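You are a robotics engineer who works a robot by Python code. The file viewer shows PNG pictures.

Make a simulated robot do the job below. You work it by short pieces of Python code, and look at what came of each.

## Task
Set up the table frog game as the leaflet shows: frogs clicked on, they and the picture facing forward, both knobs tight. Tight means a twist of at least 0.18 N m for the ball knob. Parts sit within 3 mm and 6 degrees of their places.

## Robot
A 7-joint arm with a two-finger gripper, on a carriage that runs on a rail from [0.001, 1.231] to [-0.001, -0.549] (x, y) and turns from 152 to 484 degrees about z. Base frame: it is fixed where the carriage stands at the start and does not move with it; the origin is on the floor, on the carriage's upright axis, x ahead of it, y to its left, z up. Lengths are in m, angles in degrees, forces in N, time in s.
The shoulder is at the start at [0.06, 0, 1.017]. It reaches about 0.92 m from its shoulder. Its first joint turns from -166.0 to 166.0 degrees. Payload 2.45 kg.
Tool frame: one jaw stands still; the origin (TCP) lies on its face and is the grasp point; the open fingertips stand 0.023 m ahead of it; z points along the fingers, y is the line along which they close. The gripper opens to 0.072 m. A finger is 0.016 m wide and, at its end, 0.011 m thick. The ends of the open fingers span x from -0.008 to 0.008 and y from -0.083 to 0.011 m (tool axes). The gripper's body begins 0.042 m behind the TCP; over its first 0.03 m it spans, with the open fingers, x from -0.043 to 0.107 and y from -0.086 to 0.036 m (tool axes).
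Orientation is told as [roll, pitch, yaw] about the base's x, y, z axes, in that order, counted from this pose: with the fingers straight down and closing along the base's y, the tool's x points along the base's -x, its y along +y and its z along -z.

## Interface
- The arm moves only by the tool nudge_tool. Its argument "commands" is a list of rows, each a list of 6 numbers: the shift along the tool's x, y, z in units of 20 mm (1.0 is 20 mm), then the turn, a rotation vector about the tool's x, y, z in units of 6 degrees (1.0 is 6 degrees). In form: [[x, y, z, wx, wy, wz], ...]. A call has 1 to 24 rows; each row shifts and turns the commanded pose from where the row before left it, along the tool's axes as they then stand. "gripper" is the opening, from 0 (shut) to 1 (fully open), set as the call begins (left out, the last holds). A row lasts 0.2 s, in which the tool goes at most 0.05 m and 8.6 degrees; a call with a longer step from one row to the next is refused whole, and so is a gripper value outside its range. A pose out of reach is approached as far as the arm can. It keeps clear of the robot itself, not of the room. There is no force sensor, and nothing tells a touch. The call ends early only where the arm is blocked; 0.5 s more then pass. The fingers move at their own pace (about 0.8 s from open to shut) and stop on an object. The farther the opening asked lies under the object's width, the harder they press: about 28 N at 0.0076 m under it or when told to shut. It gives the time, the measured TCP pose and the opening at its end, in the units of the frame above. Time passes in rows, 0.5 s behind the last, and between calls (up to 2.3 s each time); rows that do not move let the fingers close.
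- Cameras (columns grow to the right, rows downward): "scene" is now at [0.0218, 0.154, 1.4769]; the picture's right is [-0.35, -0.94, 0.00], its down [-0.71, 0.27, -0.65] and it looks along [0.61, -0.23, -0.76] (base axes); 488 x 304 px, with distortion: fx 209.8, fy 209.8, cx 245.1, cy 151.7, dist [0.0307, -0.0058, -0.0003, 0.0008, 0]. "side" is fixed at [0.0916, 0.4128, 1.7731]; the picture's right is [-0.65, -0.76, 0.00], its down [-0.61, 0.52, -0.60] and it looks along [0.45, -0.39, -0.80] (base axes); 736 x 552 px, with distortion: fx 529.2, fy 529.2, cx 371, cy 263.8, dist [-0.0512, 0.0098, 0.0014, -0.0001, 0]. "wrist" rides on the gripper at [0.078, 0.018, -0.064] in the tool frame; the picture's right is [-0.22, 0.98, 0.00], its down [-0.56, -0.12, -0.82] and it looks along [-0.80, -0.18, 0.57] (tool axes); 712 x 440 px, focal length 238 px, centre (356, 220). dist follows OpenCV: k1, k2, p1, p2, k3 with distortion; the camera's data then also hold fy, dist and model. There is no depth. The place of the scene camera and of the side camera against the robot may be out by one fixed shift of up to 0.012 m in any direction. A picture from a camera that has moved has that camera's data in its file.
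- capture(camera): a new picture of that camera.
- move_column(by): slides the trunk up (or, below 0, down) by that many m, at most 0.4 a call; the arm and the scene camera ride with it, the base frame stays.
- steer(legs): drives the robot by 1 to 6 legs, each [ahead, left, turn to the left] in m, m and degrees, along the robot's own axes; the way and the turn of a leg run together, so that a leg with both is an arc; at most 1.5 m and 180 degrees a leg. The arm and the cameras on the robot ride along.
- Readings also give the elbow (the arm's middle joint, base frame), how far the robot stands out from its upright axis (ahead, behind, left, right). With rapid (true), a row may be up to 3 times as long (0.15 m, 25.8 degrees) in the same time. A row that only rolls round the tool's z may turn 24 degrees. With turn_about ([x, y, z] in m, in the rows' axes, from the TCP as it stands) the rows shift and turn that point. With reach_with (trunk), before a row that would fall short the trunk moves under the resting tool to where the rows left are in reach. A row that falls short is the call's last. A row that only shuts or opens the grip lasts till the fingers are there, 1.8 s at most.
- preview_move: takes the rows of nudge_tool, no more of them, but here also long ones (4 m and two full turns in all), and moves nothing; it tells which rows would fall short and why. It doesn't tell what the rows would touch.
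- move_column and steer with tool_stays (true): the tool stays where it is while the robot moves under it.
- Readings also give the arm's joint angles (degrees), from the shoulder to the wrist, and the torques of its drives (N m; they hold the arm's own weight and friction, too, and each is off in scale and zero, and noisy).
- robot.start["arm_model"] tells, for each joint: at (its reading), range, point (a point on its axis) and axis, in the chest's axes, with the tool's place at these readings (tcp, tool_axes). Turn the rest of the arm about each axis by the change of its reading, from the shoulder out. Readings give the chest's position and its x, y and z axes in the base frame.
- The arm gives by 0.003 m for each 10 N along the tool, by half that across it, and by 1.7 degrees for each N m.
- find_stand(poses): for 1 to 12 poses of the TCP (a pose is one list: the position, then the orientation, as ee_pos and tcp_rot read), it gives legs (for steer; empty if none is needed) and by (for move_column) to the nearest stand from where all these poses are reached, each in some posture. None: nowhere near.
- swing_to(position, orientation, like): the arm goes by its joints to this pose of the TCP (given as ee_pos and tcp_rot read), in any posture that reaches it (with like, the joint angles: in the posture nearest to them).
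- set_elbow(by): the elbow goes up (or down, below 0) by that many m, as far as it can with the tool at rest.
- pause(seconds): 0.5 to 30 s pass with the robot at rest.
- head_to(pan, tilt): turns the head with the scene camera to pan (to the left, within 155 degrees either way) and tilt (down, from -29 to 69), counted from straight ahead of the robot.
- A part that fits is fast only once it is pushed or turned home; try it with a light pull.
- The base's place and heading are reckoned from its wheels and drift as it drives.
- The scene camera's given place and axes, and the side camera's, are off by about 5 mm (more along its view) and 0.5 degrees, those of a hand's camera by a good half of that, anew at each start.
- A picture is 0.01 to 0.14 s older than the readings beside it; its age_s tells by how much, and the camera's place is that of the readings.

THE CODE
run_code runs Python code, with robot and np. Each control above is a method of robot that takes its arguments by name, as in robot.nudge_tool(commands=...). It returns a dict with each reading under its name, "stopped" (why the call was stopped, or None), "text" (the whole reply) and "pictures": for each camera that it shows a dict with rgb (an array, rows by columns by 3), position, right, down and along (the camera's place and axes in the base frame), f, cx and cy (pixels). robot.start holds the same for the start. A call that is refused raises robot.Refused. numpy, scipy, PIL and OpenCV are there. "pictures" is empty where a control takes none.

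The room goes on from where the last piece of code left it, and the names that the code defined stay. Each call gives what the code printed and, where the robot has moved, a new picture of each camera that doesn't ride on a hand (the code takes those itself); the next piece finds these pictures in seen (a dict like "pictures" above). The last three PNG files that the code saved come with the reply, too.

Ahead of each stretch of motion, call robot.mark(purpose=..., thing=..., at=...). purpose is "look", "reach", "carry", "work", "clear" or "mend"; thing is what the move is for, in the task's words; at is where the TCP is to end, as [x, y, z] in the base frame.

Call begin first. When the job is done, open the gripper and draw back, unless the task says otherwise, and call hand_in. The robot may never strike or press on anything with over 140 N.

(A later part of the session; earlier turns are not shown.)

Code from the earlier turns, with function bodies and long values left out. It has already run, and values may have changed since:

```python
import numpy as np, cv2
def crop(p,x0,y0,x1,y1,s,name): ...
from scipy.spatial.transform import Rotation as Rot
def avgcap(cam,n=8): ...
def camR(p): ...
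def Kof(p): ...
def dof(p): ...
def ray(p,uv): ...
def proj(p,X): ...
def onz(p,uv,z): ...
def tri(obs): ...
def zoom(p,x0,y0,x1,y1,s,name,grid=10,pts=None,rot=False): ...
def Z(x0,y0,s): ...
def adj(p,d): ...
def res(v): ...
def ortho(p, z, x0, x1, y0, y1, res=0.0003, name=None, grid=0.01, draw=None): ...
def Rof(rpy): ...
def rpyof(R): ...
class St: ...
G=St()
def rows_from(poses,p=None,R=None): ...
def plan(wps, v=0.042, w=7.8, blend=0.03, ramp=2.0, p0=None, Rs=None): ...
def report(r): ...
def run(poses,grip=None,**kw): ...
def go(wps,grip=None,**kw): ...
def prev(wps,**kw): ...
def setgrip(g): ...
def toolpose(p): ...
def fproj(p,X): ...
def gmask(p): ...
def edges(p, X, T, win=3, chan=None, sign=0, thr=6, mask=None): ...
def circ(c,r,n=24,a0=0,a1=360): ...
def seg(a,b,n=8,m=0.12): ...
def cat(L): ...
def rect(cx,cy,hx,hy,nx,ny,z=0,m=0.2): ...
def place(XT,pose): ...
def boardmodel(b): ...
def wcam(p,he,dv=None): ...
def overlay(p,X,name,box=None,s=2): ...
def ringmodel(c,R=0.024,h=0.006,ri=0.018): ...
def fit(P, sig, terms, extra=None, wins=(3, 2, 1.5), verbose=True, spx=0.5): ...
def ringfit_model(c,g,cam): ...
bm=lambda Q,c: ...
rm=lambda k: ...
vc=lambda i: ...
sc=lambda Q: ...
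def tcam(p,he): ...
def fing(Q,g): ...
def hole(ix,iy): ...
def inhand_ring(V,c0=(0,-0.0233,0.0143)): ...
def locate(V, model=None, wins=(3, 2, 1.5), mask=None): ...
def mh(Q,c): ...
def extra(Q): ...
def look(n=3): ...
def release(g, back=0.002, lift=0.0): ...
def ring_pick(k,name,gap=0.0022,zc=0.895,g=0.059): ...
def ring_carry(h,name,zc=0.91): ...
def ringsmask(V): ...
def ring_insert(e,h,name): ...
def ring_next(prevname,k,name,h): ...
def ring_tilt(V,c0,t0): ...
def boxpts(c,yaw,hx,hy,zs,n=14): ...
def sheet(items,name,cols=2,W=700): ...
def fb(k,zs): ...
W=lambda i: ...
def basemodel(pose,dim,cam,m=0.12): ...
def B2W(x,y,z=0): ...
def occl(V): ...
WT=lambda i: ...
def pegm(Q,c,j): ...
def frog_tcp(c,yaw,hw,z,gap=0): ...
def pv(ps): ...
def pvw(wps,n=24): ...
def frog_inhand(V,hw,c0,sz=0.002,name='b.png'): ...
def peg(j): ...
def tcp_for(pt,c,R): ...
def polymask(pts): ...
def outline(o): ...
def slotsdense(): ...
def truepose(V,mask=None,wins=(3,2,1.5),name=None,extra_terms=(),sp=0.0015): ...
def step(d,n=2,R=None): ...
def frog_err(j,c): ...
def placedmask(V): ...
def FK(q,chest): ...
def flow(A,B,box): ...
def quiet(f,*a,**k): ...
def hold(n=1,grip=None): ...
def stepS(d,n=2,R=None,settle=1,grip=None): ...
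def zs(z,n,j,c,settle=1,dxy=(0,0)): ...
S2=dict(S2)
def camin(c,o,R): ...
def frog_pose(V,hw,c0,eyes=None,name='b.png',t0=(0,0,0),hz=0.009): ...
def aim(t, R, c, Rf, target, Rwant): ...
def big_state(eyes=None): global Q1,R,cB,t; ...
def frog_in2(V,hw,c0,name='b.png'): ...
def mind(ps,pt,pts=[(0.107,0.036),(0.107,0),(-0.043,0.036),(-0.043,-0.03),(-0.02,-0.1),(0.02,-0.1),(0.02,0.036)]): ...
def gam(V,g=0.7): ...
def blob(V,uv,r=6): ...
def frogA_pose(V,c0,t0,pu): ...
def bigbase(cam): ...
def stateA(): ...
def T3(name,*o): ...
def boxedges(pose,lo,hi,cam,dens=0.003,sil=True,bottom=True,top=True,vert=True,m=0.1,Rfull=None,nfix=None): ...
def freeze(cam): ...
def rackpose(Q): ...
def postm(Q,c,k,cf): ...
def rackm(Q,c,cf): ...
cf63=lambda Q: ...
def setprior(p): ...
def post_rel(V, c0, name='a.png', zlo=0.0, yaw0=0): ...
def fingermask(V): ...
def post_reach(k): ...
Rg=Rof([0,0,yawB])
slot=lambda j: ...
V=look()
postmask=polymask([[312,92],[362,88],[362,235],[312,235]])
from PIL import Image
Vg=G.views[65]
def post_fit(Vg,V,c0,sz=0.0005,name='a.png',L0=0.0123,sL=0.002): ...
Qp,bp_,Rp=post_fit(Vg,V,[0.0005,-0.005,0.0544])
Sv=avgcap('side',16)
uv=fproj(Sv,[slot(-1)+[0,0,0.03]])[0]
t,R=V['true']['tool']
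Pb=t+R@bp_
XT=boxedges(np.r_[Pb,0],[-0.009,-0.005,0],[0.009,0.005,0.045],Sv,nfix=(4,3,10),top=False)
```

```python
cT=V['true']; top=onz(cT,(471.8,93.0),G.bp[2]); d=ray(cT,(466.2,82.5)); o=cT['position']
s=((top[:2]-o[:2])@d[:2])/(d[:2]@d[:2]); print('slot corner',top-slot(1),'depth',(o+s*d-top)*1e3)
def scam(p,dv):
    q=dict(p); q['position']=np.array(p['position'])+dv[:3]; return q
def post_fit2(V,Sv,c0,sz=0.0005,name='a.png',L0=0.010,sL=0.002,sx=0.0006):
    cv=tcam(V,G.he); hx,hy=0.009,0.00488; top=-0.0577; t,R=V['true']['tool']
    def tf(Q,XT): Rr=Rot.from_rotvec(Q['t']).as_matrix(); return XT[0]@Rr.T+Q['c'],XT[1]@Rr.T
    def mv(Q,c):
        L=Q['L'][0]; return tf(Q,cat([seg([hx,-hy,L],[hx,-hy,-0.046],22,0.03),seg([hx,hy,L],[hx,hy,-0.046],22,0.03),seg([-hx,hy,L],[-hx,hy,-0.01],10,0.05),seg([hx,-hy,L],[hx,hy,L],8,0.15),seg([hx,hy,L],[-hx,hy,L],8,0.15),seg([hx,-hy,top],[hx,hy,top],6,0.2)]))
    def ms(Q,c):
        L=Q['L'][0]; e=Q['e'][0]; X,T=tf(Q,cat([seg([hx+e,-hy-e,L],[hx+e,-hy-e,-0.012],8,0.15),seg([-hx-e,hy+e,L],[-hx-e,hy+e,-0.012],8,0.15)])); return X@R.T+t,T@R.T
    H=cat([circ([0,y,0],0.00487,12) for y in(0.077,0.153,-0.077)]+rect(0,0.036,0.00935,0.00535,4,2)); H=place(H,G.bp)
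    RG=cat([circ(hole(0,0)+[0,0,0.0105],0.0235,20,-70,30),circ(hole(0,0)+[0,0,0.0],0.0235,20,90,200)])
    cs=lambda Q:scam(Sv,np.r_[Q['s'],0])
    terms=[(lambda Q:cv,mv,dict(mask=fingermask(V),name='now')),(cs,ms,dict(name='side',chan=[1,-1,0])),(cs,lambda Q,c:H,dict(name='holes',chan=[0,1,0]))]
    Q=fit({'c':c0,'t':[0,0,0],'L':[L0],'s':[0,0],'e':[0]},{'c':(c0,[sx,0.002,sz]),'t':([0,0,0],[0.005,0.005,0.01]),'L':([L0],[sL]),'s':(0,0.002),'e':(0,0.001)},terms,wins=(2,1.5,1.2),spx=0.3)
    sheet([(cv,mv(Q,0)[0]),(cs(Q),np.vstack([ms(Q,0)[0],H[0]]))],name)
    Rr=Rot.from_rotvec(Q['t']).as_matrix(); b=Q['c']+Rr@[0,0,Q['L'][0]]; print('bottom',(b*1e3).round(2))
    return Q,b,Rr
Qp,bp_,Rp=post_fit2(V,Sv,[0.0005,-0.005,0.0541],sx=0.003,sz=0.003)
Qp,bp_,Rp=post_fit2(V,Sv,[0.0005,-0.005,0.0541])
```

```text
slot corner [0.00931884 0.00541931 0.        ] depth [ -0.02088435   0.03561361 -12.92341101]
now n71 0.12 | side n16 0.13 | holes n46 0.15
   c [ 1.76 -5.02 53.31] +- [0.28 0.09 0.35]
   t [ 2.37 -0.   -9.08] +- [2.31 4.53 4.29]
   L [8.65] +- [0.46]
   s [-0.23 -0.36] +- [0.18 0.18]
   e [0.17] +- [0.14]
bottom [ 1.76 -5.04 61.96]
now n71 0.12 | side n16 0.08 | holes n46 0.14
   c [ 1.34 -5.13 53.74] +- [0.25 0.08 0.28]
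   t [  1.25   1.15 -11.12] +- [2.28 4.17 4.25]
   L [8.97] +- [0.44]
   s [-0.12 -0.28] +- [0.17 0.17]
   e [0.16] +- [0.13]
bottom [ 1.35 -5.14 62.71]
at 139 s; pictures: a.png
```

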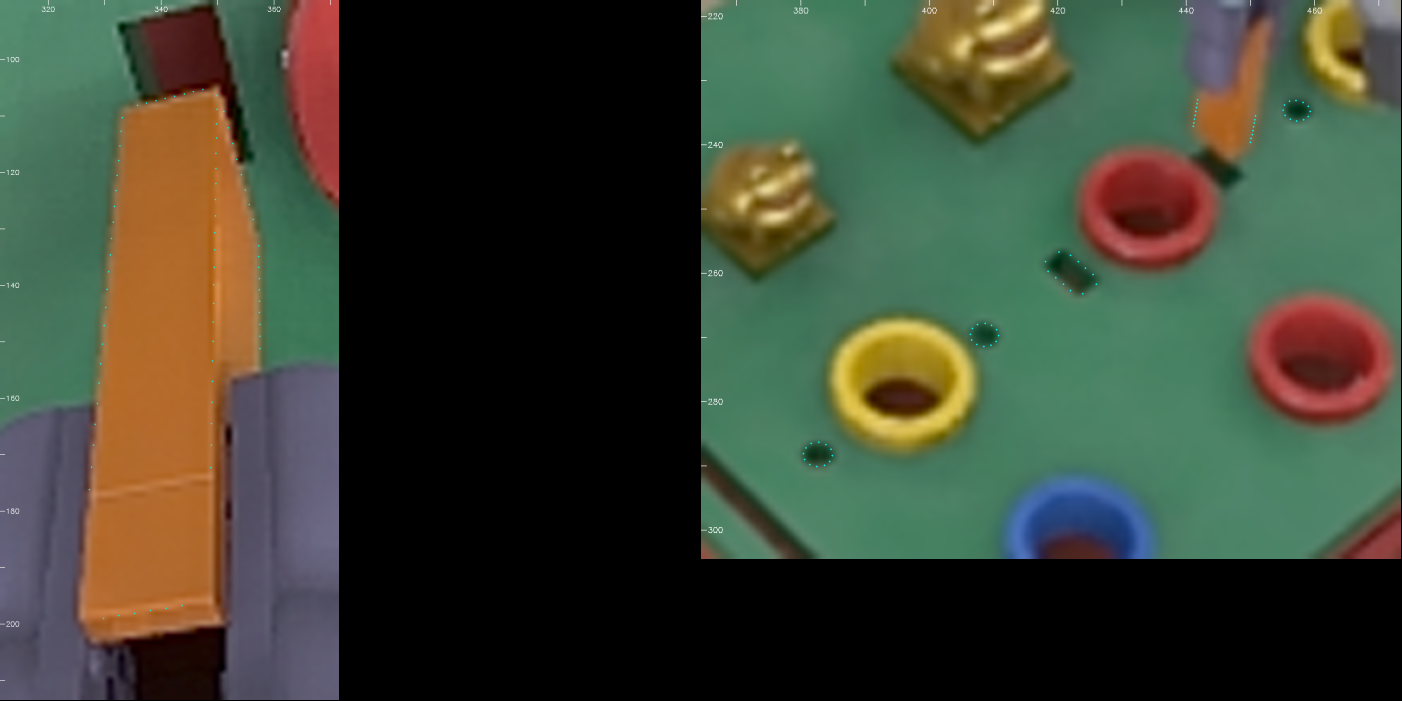

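```python
cb=np.array([0.0013,-0.0051,0.0628]); t,R=V['true']['tool']; print(rpyof(R))
pn,Rn=aim(t,R,cb,np.eye(3),slot(-1)+[-0.0006,0,0.0018],Rg); print((pn-G.p)*1e3,rpyof(Rn))
robot.mark(purpose='carry',thing='orange fork post',at=list(map(float,pn+[0,0,-0.014])))
r=stepS(pn-G.p,3,Rn); tq0=r.get('joint_torques',None); V=look()
t,R=truepose(V,postmask|ringsmask(V)|placedmask(V))
print('bottom-slot mm',((t+R@cb-slot(-1))*1e3).round(2)); print([k for k in r])
zoom(gam(V),310,80,380,150,12,'a.png')
```

```text
[ 0.00440431  0.03104079 -0.26323897]
[ -0.13203388  -1.12583521 -15.28649021] [-0.00449622 -0.03102761  0.07613476]
t 139.4 cmd [ 0.5493 -0.2022  0.8959] [-0.  -0.   0.1] ee [0.5506, -0.2024, 0.8949] [0.1, 0.0, -0.4] d(mm) [ 1.3 -0.2 -1. ] grip 0.0092 stop None
   q [-27.0, 42.6, -0.3, 94.9, -12.7, 49.5, 13.8] tau [-0.48, -24.34, -0.71, -6.11, 0.0, 0.02, 0.14] chest z 1.0173
view 67 tool by cam [ 0.5506 -0.2016  0.8966] [-0.07  0.02 -0.19] d(mm) [1.4 0.6 0.7]
holes n56 0.12 | outl n28 0.06 | slots n58 0.06
   v [ 1.42  1.08 -0.06 -0.81  1.22 -0.72] +- [0.11 0.12 0.06 0.52 0.95 0.72]
true tool [ 0.5511 -0.2017  0.8957] [-0.03  0.07 -0.26] err vs cmd mm [ 1.8   0.54 -0.17]
bottom-slot mm [ 0.28 -0.71  2.74]
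['stopped', 'text', 'clock', 'ee_pos', 'tcp_rot', 'grip_width', 'joint angles', 'joint torques', 'elbow', "joints allow a turn about the tool's z of", 'trunk travel left (down, up)', 'robot x, y, heading', 'stands out', 'chest position', 'chest axes', 'head pan, tilt', 'pictures']
at 139 s; pictures: scene, side, a.png
```

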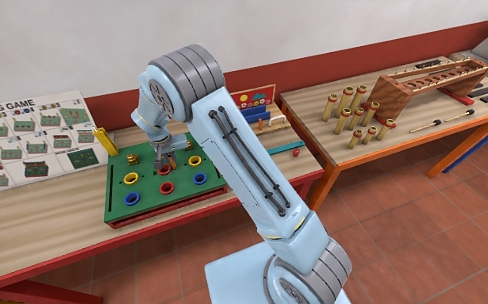

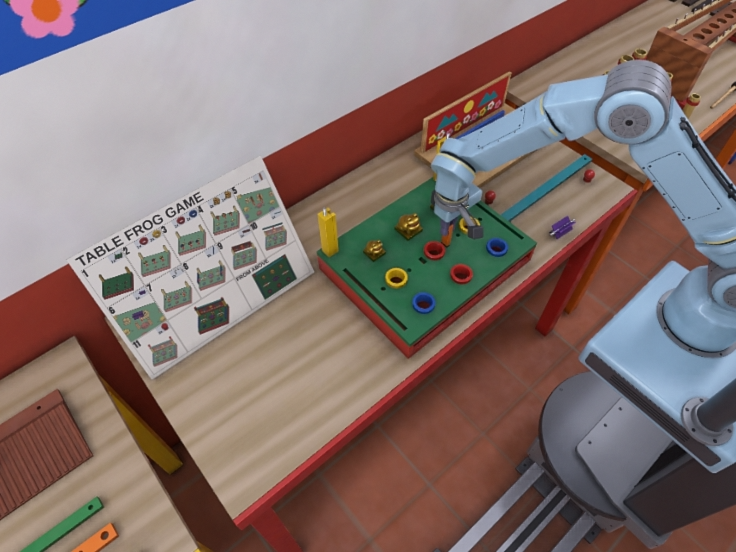

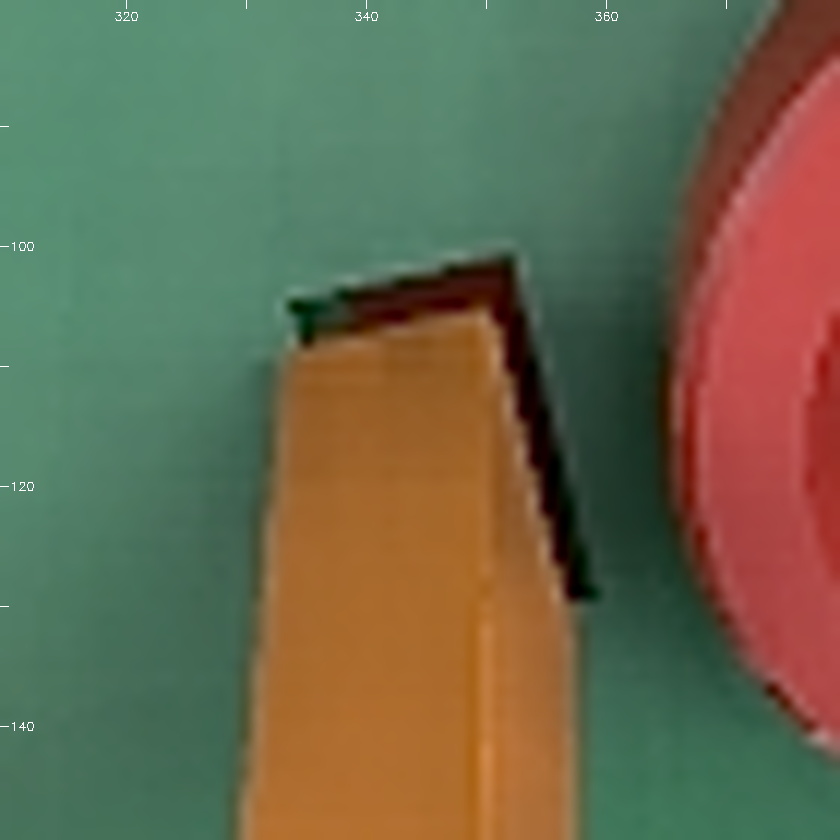

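```python
r=stepS([-0.0002,0.00035,-0.0019],1); V=look()
t,R=truepose(V,postmask|ringsmask(V)|placedmask(V))
print('bottom-slot mm',((t+R@cb-slot(-1))*1e3).round(2))
zoom(gam(V),310,80,380,150,12,'a.png')
```

```text
t 139.9 cmd [ 0.5491 -0.2019  0.894 ] [-0.  -0.   0.1] ee [0.5517, -0.2021, 0.8936] [0.0, 0.0, 0.1] d(mm) [ 2.6 -0.2 -0.4] grip 0.0092 stop None
   q [-26.9, 42.7, -0.1, 94.9, -12.7, 49.2, 13.5] tau [-0.48, -23.75, -0.3, -6.35, -0.1, -0.02, 0.02] chest z 1.0174
view 68 tool by cam [ 0.5504 -0.2006  0.8949] [-0.09 -0.03  0.32] d(mm) [1.4 1.3 0.8]
holes n55 0.10 | outl n28 0.06 | slots n58 0.04
   v [ 1.1   0.38 -0.25  0.22  1.11  0.38] +- [0.11 0.12 0.06 0.51 0.96 0.73]
true tool [ 0.551  -0.2018  0.8939] [-0.02  0.05  0.21] err vs cmd mm [ 1.94  0.08 -0.1 ]
bottom-slot mm [ 0.29 -0.82  0.92]
at 140 s; pictures: scene, side, a.png
```

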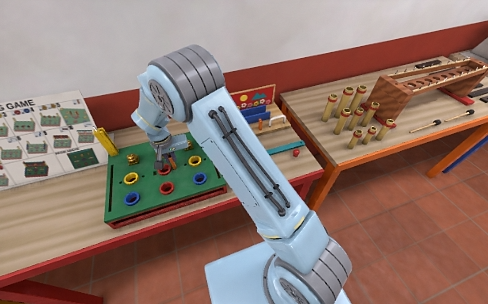

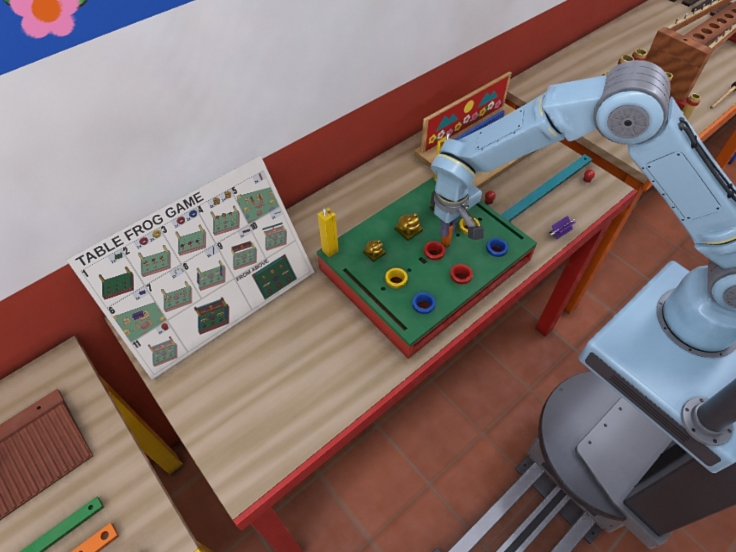

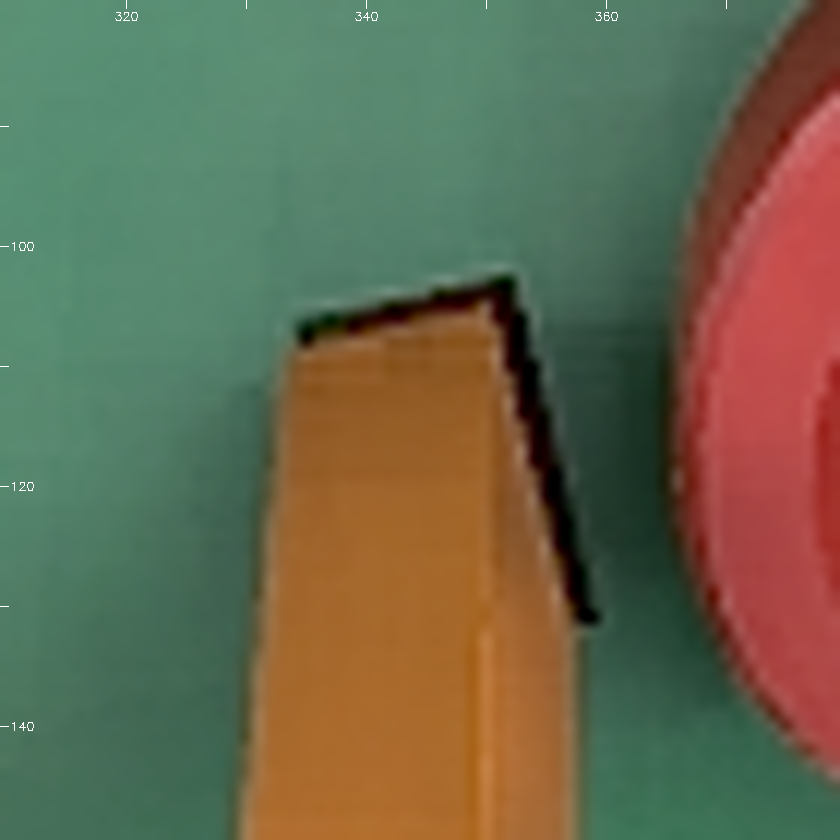

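```python
r=stepS([-0.0003,0.0007,-0.0004],1,settle=0); V=look()
t,R=truepose(V,postmask|ringsmask(V)|placedmask(V))
print('bottom-slot mm',((t+R@cb-slot(-1))*1e3).round(2))
zoom(gam(V),310,80,380,150,12,'a.png')
```

```text
t 140.3 cmd [ 0.5488 -0.2012  0.8936] [-0.  -0.   0.1] ee [0.5508, -0.2016, 0.8953] [0.0, -0.1, 0.1] d(mm) [ 2.  -0.4  1.7] grip 0.0092 stop None
   q [-27.0, 42.6, -0.1, 95.1, -12.7, 49.1, 13.6] tau [-0.7, -23.93, -0.67, -6.13, -0.01, -0.02, 0.15] chest z 1.0174
view 69 tool by cam [ 0.5493 -0.201   0.893 ] [-0.08 -0.06  0.32] d(mm) [ 0.5  0.2 -0.6]
holes n56 0.11 | outl n27 0.04 | slots n59 0.05
   v [ 0.92  0.48 -0.06  0.29  1.43  0.71] +- [0.11 0.12 0.06 0.51 0.96 0.73]
true tool [ 0.55   -0.2015  0.8939] [-0.01  0.01  0.22] err vs cmd mm [ 1.25 -0.31  0.32]
bottom-slot mm [-0.66 -0.5   0.93]
at 140 s; pictures: scene, side, a.png
```

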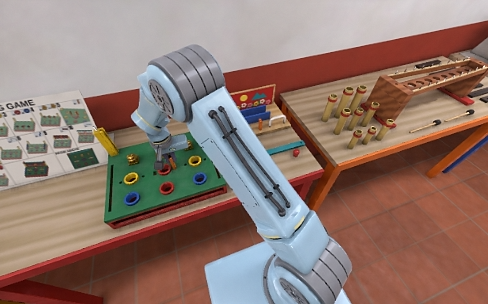

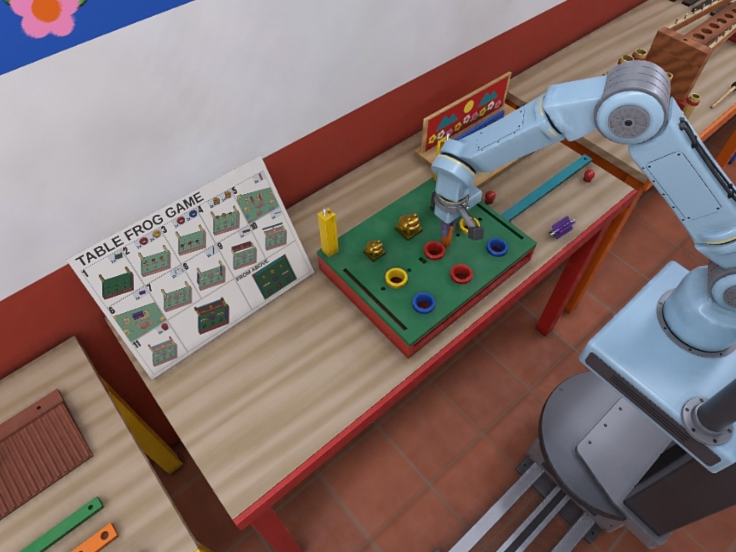

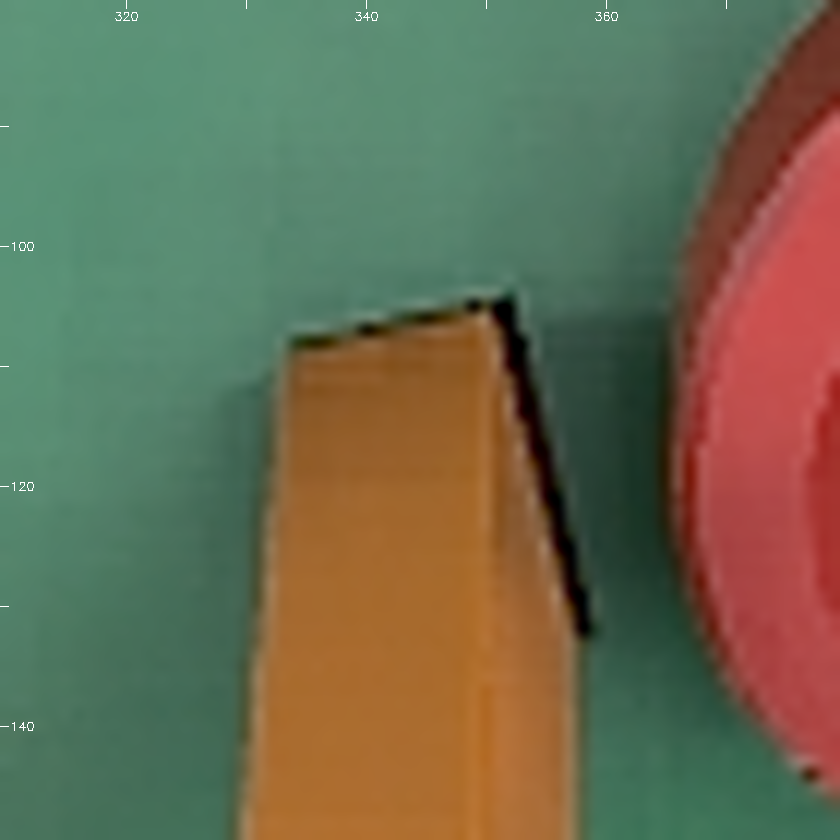

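```python
p=G.p.copy(); r=run([(p+[0.0001,0.0005,-0.0008],G.R),(p+[0.0002,0.0006,-0.002],G.R),(p+[0.0002,0.0006,-0.004],G.R)]); V=look()
t,R=truepose(V,postmask|ringsmask(V)|placedmask(V))
print('bottom-slot mm',((t+R@cb-slot(-1))*1e3).round(2))
zoom(gam(V),310,80,380,210,7,'a.png')
```

```text
t 141.2 cmd [ 0.549  -0.2006  0.8896] [-0.  -0.   0.1] ee [0.5523, -0.2004, 0.8911] [0.0, -0.1, 0.1] d(mm) [3.3 0.2 1.5] grip 0.0092 stop None
   q [-27.0, 43.1, -0.2, 95.0, -12.6, 48.7, 13.8] tau [-0.54, -23.74, -0.82, -6.21, -0.03, 0.0, 0.15] chest z 1.0174
view 70 tool by cam [ 0.5503 -0.1989  0.8913] [-0.11 -0.    0.33] d(mm) [1.3 1.7 1.7]
holes n54 0.12 | outl n27 0.05 | slots n57 0.06
   v [ 0.41  0.18 -0.4   0.1   1.19  0.68] +- [0.11 0.12 0.06 0.5  0.97 0.75]
true tool [ 0.5504 -0.2004  0.8903] [-0.04  0.02  0.23] err vs cmd mm [1.49 0.15 0.72]
bottom-slot mm [-0.24  0.53 -2.66]
at 141 s; pictures: scene, side, a.png
```

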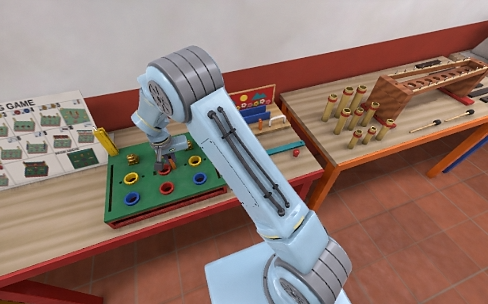

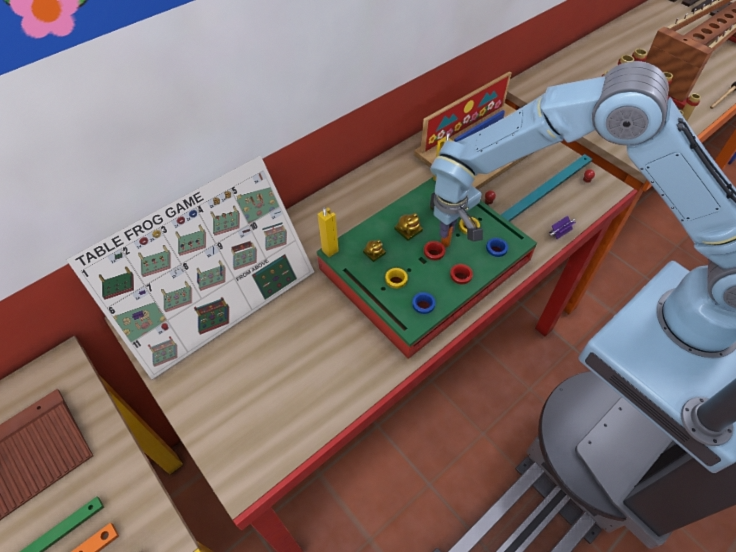

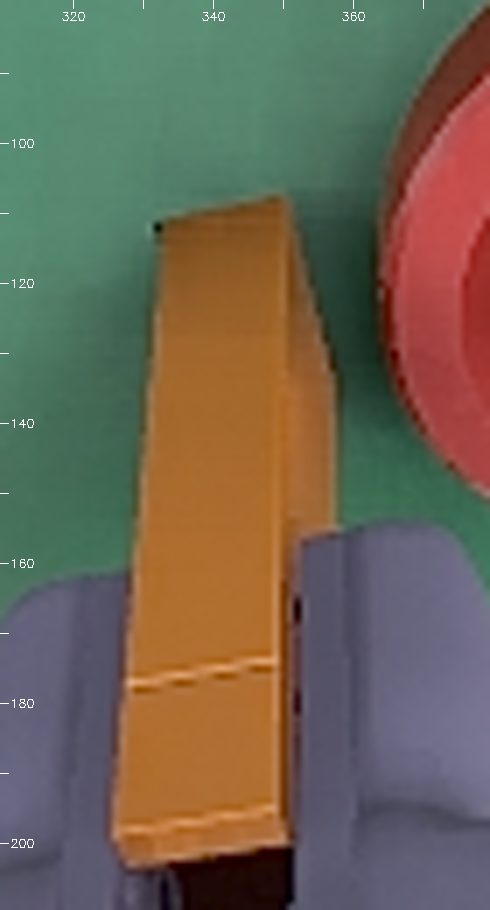

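```python
robot.mark(purpose='work',thing='orange fork post',at=list(map(float,G.p+[0,0,-0.0115])))
r=stepS([0,-0.0002,-0.0115],3,settle=0); V=look()
t,R=truepose(V,postmask|ringsmask(V)|placedmask(V))
print('bottom-slot mm',((t+R@cb-slot(-1))*1e3).round(2)); print(flow(G.views[66],V,(320,165,355,205)))
zoom(gam(V),310,80,380,210,7,'a.png')
```

```text
t 142.0 cmd [ 0.549  -0.2008  0.8781] [-0.  -0.   0.1] ee [0.5501, -0.2013, 0.8809] [0.1, -0.1, 0.1] d(mm) [ 1.1 -0.5  2.8] grip 0.0092 stop None
   q [-27.0, 44.0, -0.1, 95.2, -12.2, 47.4, 14.2] tau [-0.93, -20.44, -1.1, -5.34, -0.03, -0.21, 0.1] chest z 1.0175
view 71 tool by cam [ 0.5511 -0.2     0.8816] [-0.01 -0.02  0.23] d(mm) [2.1 0.8 3.5]
holes n50 0.10 | outl n25 0.04 | slots n54 0.06
   v [ 1.04  0.81  0.23 -0.48  1.36  0.21] +- [0.1  0.11 0.06 0.51 0.95 0.78]
true tool [ 0.5506 -0.2006  0.8805] [0.01 0.02 0.16] err vs cmd mm [1.62 0.22 2.43]
bottom-slot mm [ -0.11   0.45 -12.46]
[0.07 0.13]
at 142 s; pictures: scene, side, a.png
```

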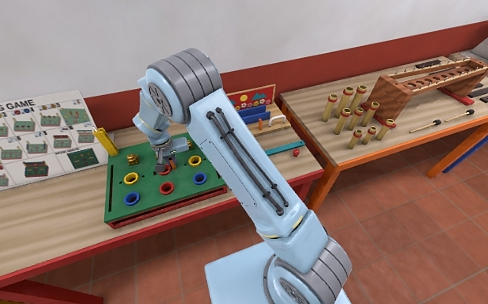

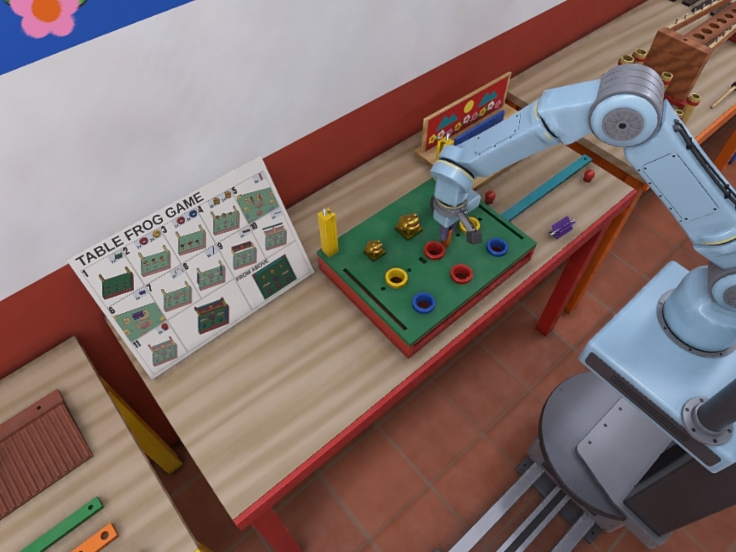

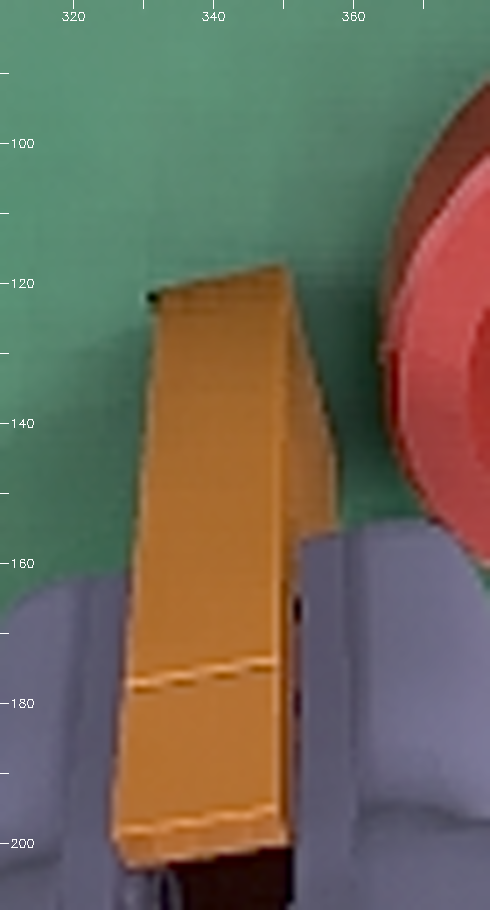

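```python
G.post1=(t+R@cb,t,R)
robot.mark(purpose='clear',thing='orange fork post',at=list(map(float,G.p+[0,0.003,0.045])))
release(0.020,back=0.003,lift=0.002)
G.boxes.append((0,-0.036,0.010,0.006,0,0.056))
tg,Rr=post_reach('p2'); tg=tg+[-0.001,0,0]
wps=[(G.p+[0,0,0.05],G.R),(np.array([0.575,-0.36,0.945]),Rg),(tg+[0,0,0.075],Rr),(tg,Rr)]
ps=plan(wps,blend=0.02); print(len(ps),mind(ps,np.array([0.703,-0.349])))
robot.mark(purpose='reach',thing='orange fork post',at=list(map(float,tg)))
r=run(ps+[ps[-1]]); V=look(); i_pre=len(G.views)-1
Q=post_rel(V,[0.001,-0.008,0.0544])
```

```text
t 142.9 cmd [ 0.549  -0.1978  0.8801] [-0.  -0.   0.1] ee [0.551, -0.1969, 0.8797] [0.0, -0.1, 0.0] d(mm) [ 2.   0.9 -0.4] grip 0.0203 stop None
   q [-27.4, 44.2, -0.2, 95.0, -12.2, 47.4, 14.5] tau [-0.6, -24.28, -0.7, -5.92, -0.01, -0.03, 0.07] chest z 1.0173
16 0.06941510929606498
t 146.7 cmd [ 0.6804 -0.6105  0.833 ] [ 0.   0.  -0.8] ee [0.6814, -0.6101, 0.8331] [0.2, 0.0, -0.8] d(mm) [1.  0.4 0.1] grip 0.0203 stop None
   q [14.6, 59.3, 0.1, 70.5, -15.5, 58.7, -29.7] tau [-0.57, -28.97, -0.91, -7.05, -0.08, -0.11, 0.14] chest z 1.0174
view 72 tool by cam [ 0.6804 -0.6096  0.8325] [ 0.15  0.02 -0.58] d(mm) [-0.   0.9 -0.5]
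 n58 0.18
   c [ 0.15 -7.38 52.67] +- [0.2  0.09 0.35]
   t [ 4.52 -4.74 12.68] +- [3.71 7.74 5.67]
at 147 s; pictures: scene, side, a.png
```

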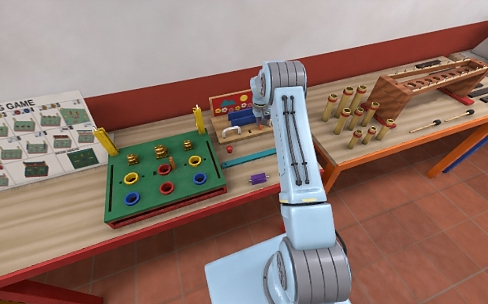

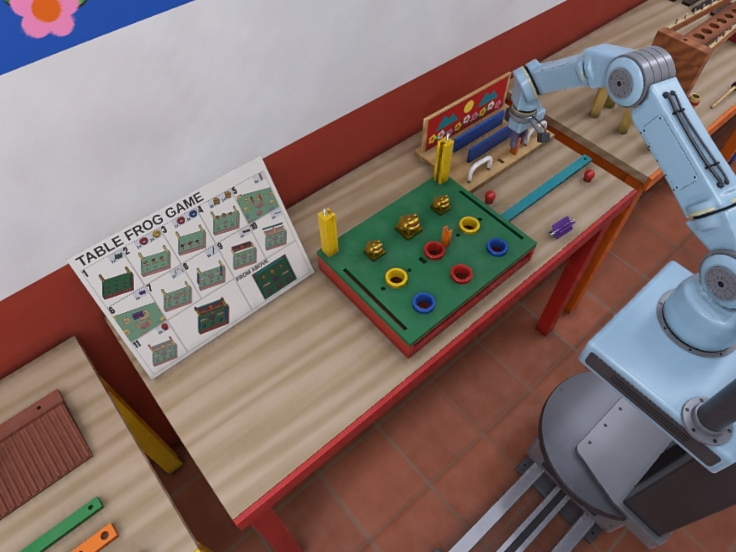

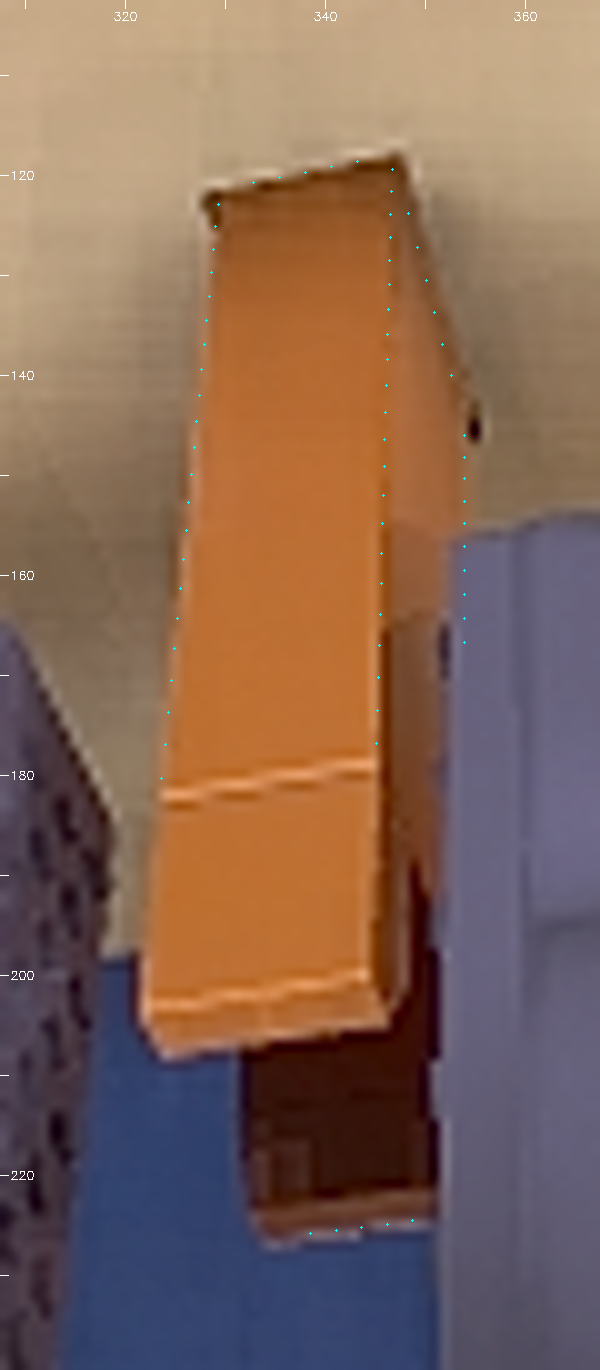

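```python
robot.mark(purpose='reach',thing='orange fork post',at=list(map(float,G.p+G.R@[0,-0.0022,0])))
q=G.p+G.R@np.array([0,-0.0022,0]); r=run([(q,G.R),(q,G.R)],0.0); V=look(); i_g=len(G.views)-1
Q=post_rel(V,[0.0002,-0.005,0.053])
```

```text
t 147.1 cmd [ 0.6804 -0.6127  0.833 ] [ 0.   0.  -0.8] ee [0.6815, -0.613, 0.8326] [0.2, 0.0, -0.8] d(mm) [ 1.1 -0.3 -0.4] grip 0.0099 stop None
   q [14.8, 59.4, 0.1, 70.3, -15.6, 58.9, -29.9] tau [-0.35, -28.16, -0.64, -7.03, -0.06, -0.13, 0.05] chest z 1.0174
view 73 tool by cam [ 0.6803 -0.6122  0.8329] [ 0.06  0.01 -0.63] d(mm) [-0.1  0.5 -0.1]
 n52 0.19
   c [ 0.86 -4.32 52.12] +- [0.24 0.1  0.45]
   t [ -9.22 -21.55   1.46] +- [5.31 9.67 7.33]
at 147 s; pictures: scene, side, a.png
```

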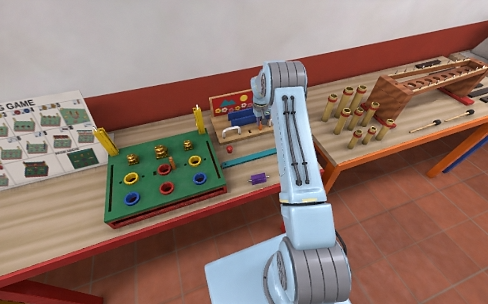

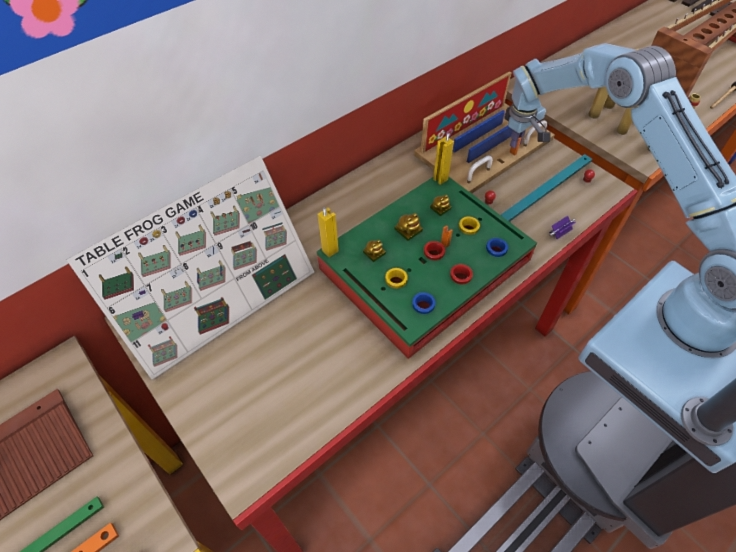

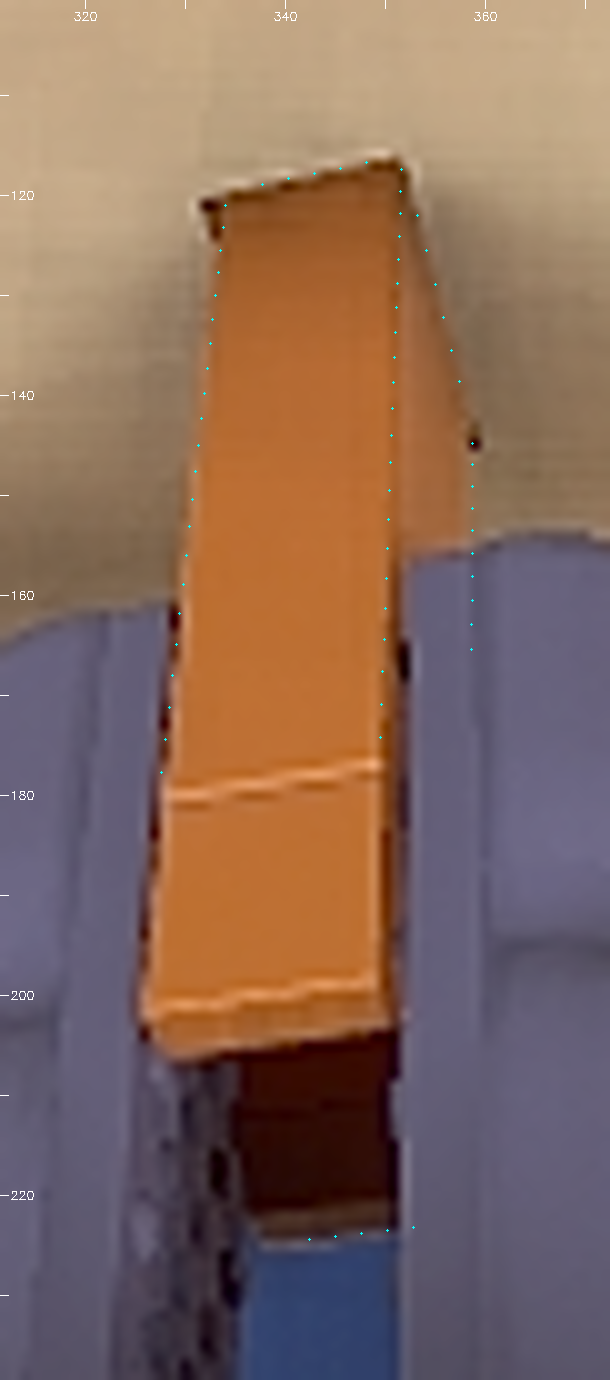

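```python
cb=np.array([0.0006,-0.0050,0.0620]); tg=tcp_for(slot(1)+[-0.0012,-0.0008,0.014],cb,Rg)
wps=[(G.p+[0,0,0.012],G.R),(G.p+[0,0,0.11],G.R),(np.array([0.575,-0.36,0.965]),Rg),(np.r_[tg[:2],0.965],Rg),(tg,Rg)]
ps=[(G.p+[0,0,0.004],G.R),(G.p+[0,0,0.014],G.R)]+plan(wps[1:],blend=0.025,p0=G.p+[0,0,0.014]); print(len(ps),mind(ps,np.array([0.703,-0.349])))
print(np.array([p for p,_ in ps]).round(3).tolist())
robot.mark(purpose='carry',thing='orange fork post',at=list(map(float,tg)))
r=run(ps+[ps[-1]]); V=look()
t,R=truepose(V,postmask|ringsmask(V)|placedmask(V))
print(flow(G.views[i_g],V,(320,165,355,205)))
Sv=avgcap('side',16)
for k in('position','right','down','along'): Sv[k]=S2[k]
Image.fromarray(gam(V)).resize((1424,880),Image.LANCZOS).save('b.png')
```

```text
20 0.0705112870294104
[[0.68, -0.613, 0.837], [0.68, -0.613, 0.847], [0.68, -0.613, 0.858], [0.68, -0.613, 0.884], [0.68, -0.612, 0.926], [0.671, -0.59, 0.945], [0.655, -0.551, 0.948], [0.639, -0.513, 0.952], [0.623, -0.474, 0.955], [0.606, -0.435, 0.958], [0.59, -0.397, 0.962], [0.576, -0.358, 0.965], [0.57, -0.317, 0.965], [0.565, -0.275, 0.965], [0.561, -0.233, 0.965], [0.556, -0.192, 0.965], [0.551, -0.15, 0.965], [0.549, -0.13, 0.943], [0.549, -0.13, 0.917], [0.549, -0.13, 0.906]]
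t 151.5 cmd [ 0.5489 -0.1299  0.9062] [ 0.   0.  -0.1] ee [0.5492, -0.1298, 0.9065] [0.1, -0.1, -0.4] d(mm) [0.3 0.1 0.3] grip 0.0092 stop None
   q [-33.0, 45.4, 0.3, 86.1, -15.1, 56.4, 18.6] tau [-0.78, -25.75, -0.66, -6.74, 0.01, -0.06, 0.14] chest z 1.0174
view 74 tool by cam [ 0.5482 -0.1295  0.908 ] [ 0.04 -0.05 -0.27] d(mm) [-0.7  0.4  1.8]
holes n56 0.09 | outl n33 0.04 | slots n71 0.05
   v [ 0.61  1.11 -0.34  0.77  1.08 -0.72] +- [0.14 0.16 0.08 0.59 1.06 0.81]
true tool [ 0.5488 -0.1293  0.9066] [ 0.1   0.   -0.33] err vs cmd mm [-0.11  0.6   0.41]
[ 0.52 -0.21]
at 151 s; pictures: scene, side, b.png
```

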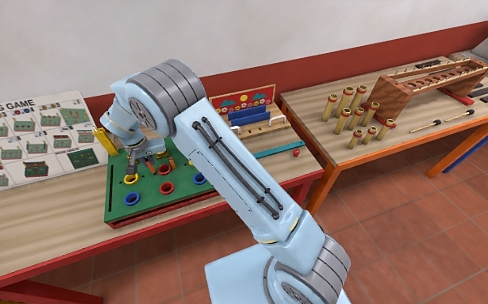

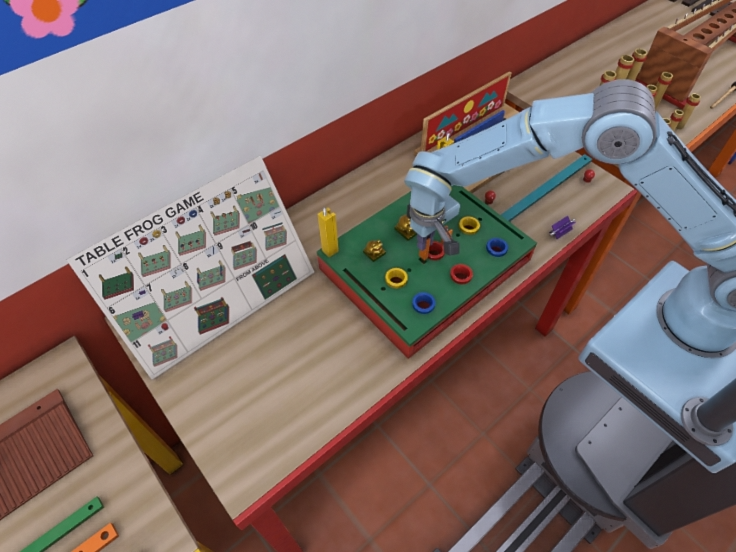

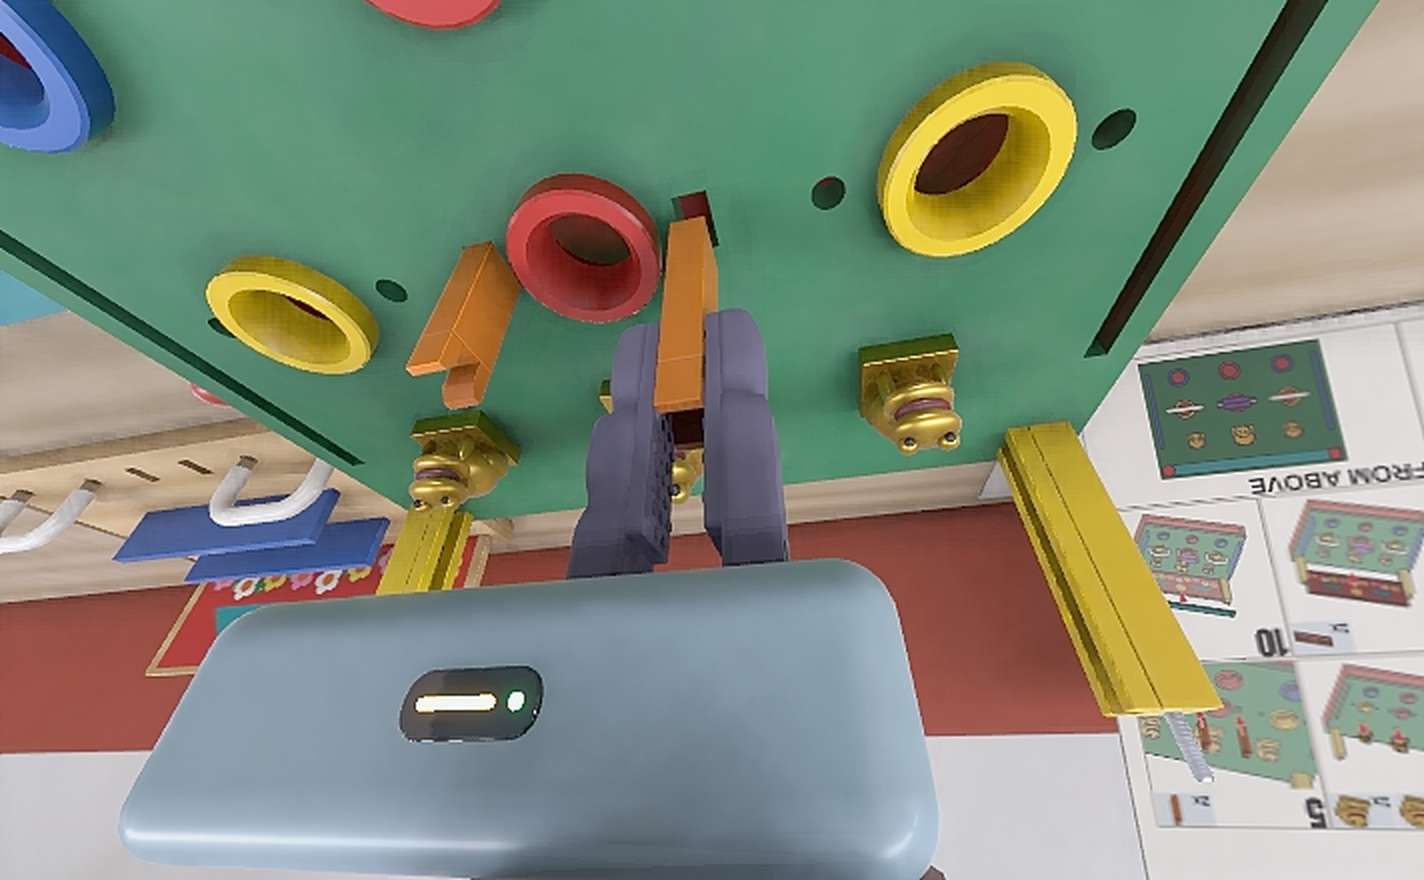

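```python
def post_fit3(V,c0,L0=0.00885,sL=0.0001,name='a.png'):
    cv=tcam(V,G.he); hx,hy=0.009,0.00488; top=-0.0577
    def tf(Q,XT): Rr=Rot.from_rotvec(Q['t']).as_matrix(); return XT[0]@Rr.T+Q['c'],XT[1]@Rr.T
    def mv(Q,c):
        L=Q['L'][0]; return tf(Q,cat([seg([hx,-hy,L],[hx,-hy,-0.046],22,0.03),seg([hx,hy,L],[hx,hy,-0.046],22,0.03),seg([-hx,hy,L],[-hx,hy,-0.01],10,0.05),seg([hx,-hy,L],[hx,hy,L],8,0.15),seg([hx,hy,L],[-hx,hy,L],8,0.15),seg([hx,-hy,top],[hx,hy,top],6,0.2)]))
    Q=fit({'c':c0,'t':[0,0,0],'L':[L0]},{'c':(c0,[0.002,0.002,0.002]),'t':([0,0,0],[0.005,0.005,0.005]),'L':([L0],[sL])},[(lambda Q:cv,mv,dict(mask=fingermask(V),name='now'))],wins=(2.5,1.5,1.2),spx=0.3)
    if name: overlay(cv,mv(Q,0)[0],name,'auto')
    Rr=Rot.from_rotvec(Q['t']).as_matrix(); b=Q['c']+Rr@[0,0,Q['L'][0]]; print('bottom',(b*1e3).round(2))
    return Q,b,Rr
_=post_fit3(G.views[66],[0.0013,-0.005,0.0537],name=None)
Qp,bp_,Rp=post_fit3(V,[0.0005,-0.005,0.053])
print('bottom-slot mm',((t+R@bp_-slot(1))*1e3).round(2))
```

```text
now n71 0.12
   c [ 1.96 -4.96 52.83] +- [0.24 0.08 0.39]
   t [ 3.   -3.73 -4.69] +- [2.12 3.26 3.48]
   L [8.82] +- [0.1]
bottom [ 1.93 -4.98 61.65]
now n67 0.12
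   c [ 0.64 -4.57 52.32] +- [0.25 0.08 0.4 ]
   t [-5.06 -4.91 -2.58] +- [2.35 3.44 3.48]
   L [8.82] +- [0.1]
bottom [ 0.6  -4.53 61.14]
bottom-slot mm [-1.33  0.38 15.26]
at 151 s; pictures: a.png
```

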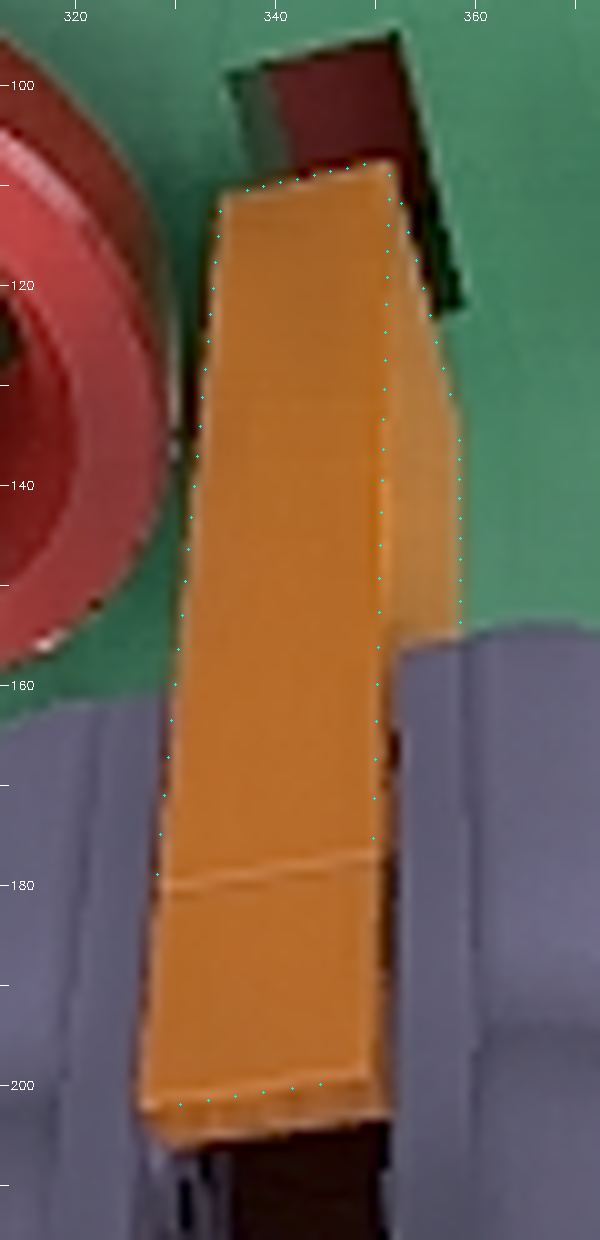

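```python
cb=np.array([0.00005,-0.00468,0.06205])
r=stepS([0.0,-0.0001,-0.0125],3,settle=0); V=look()
t,R=truepose(V,postmask|ringsmask(V)|placedmask(V))
print('bottom-slot mm',((t+R@cb-slot(1))*1e3).round(2))
zoom(gam(V),310,80,380,150,12,'a.png')
```

```text
t 152.4 cmd [ 0.5489 -0.13    0.8937] [ 0.   0.  -0.1] ee [0.5495, -0.1298, 0.8937] [0.1, -0.1, -0.3] d(mm) [ 0.6  0.2 -0. ] grip 0.0092 stop None
   q [-32.9, 46.6, 0.3, 86.3, -14.7, 54.8, 19.0] tau [-0.56, -25.84, -0.77, -6.64, -0.08, 0.05, 0.07] chest z 1.0174
view 75 tool by cam [ 0.5481 -0.1291  0.8943] [ 0.12 -0.02 -0.23] d(mm) [-0.9  0.9  0.6]
holes n54 0.10 | outl n34 0.04 | slots n69 0.06
   v [ 1.38  0.59 -0.28  0.07  0.89 -1.2 ] +- [0.12 0.15 0.07 0.52 1.   0.8 ]
true tool [ 0.5496 -0.1297  0.8936] [ 0.09  0.   -0.3 ] err vs cmd mm [ 0.72  0.3  -0.08]
bottom-slot mm [ 0.05 -0.19  1.36]
at 152 s; pictures: scene, side, a.png
```

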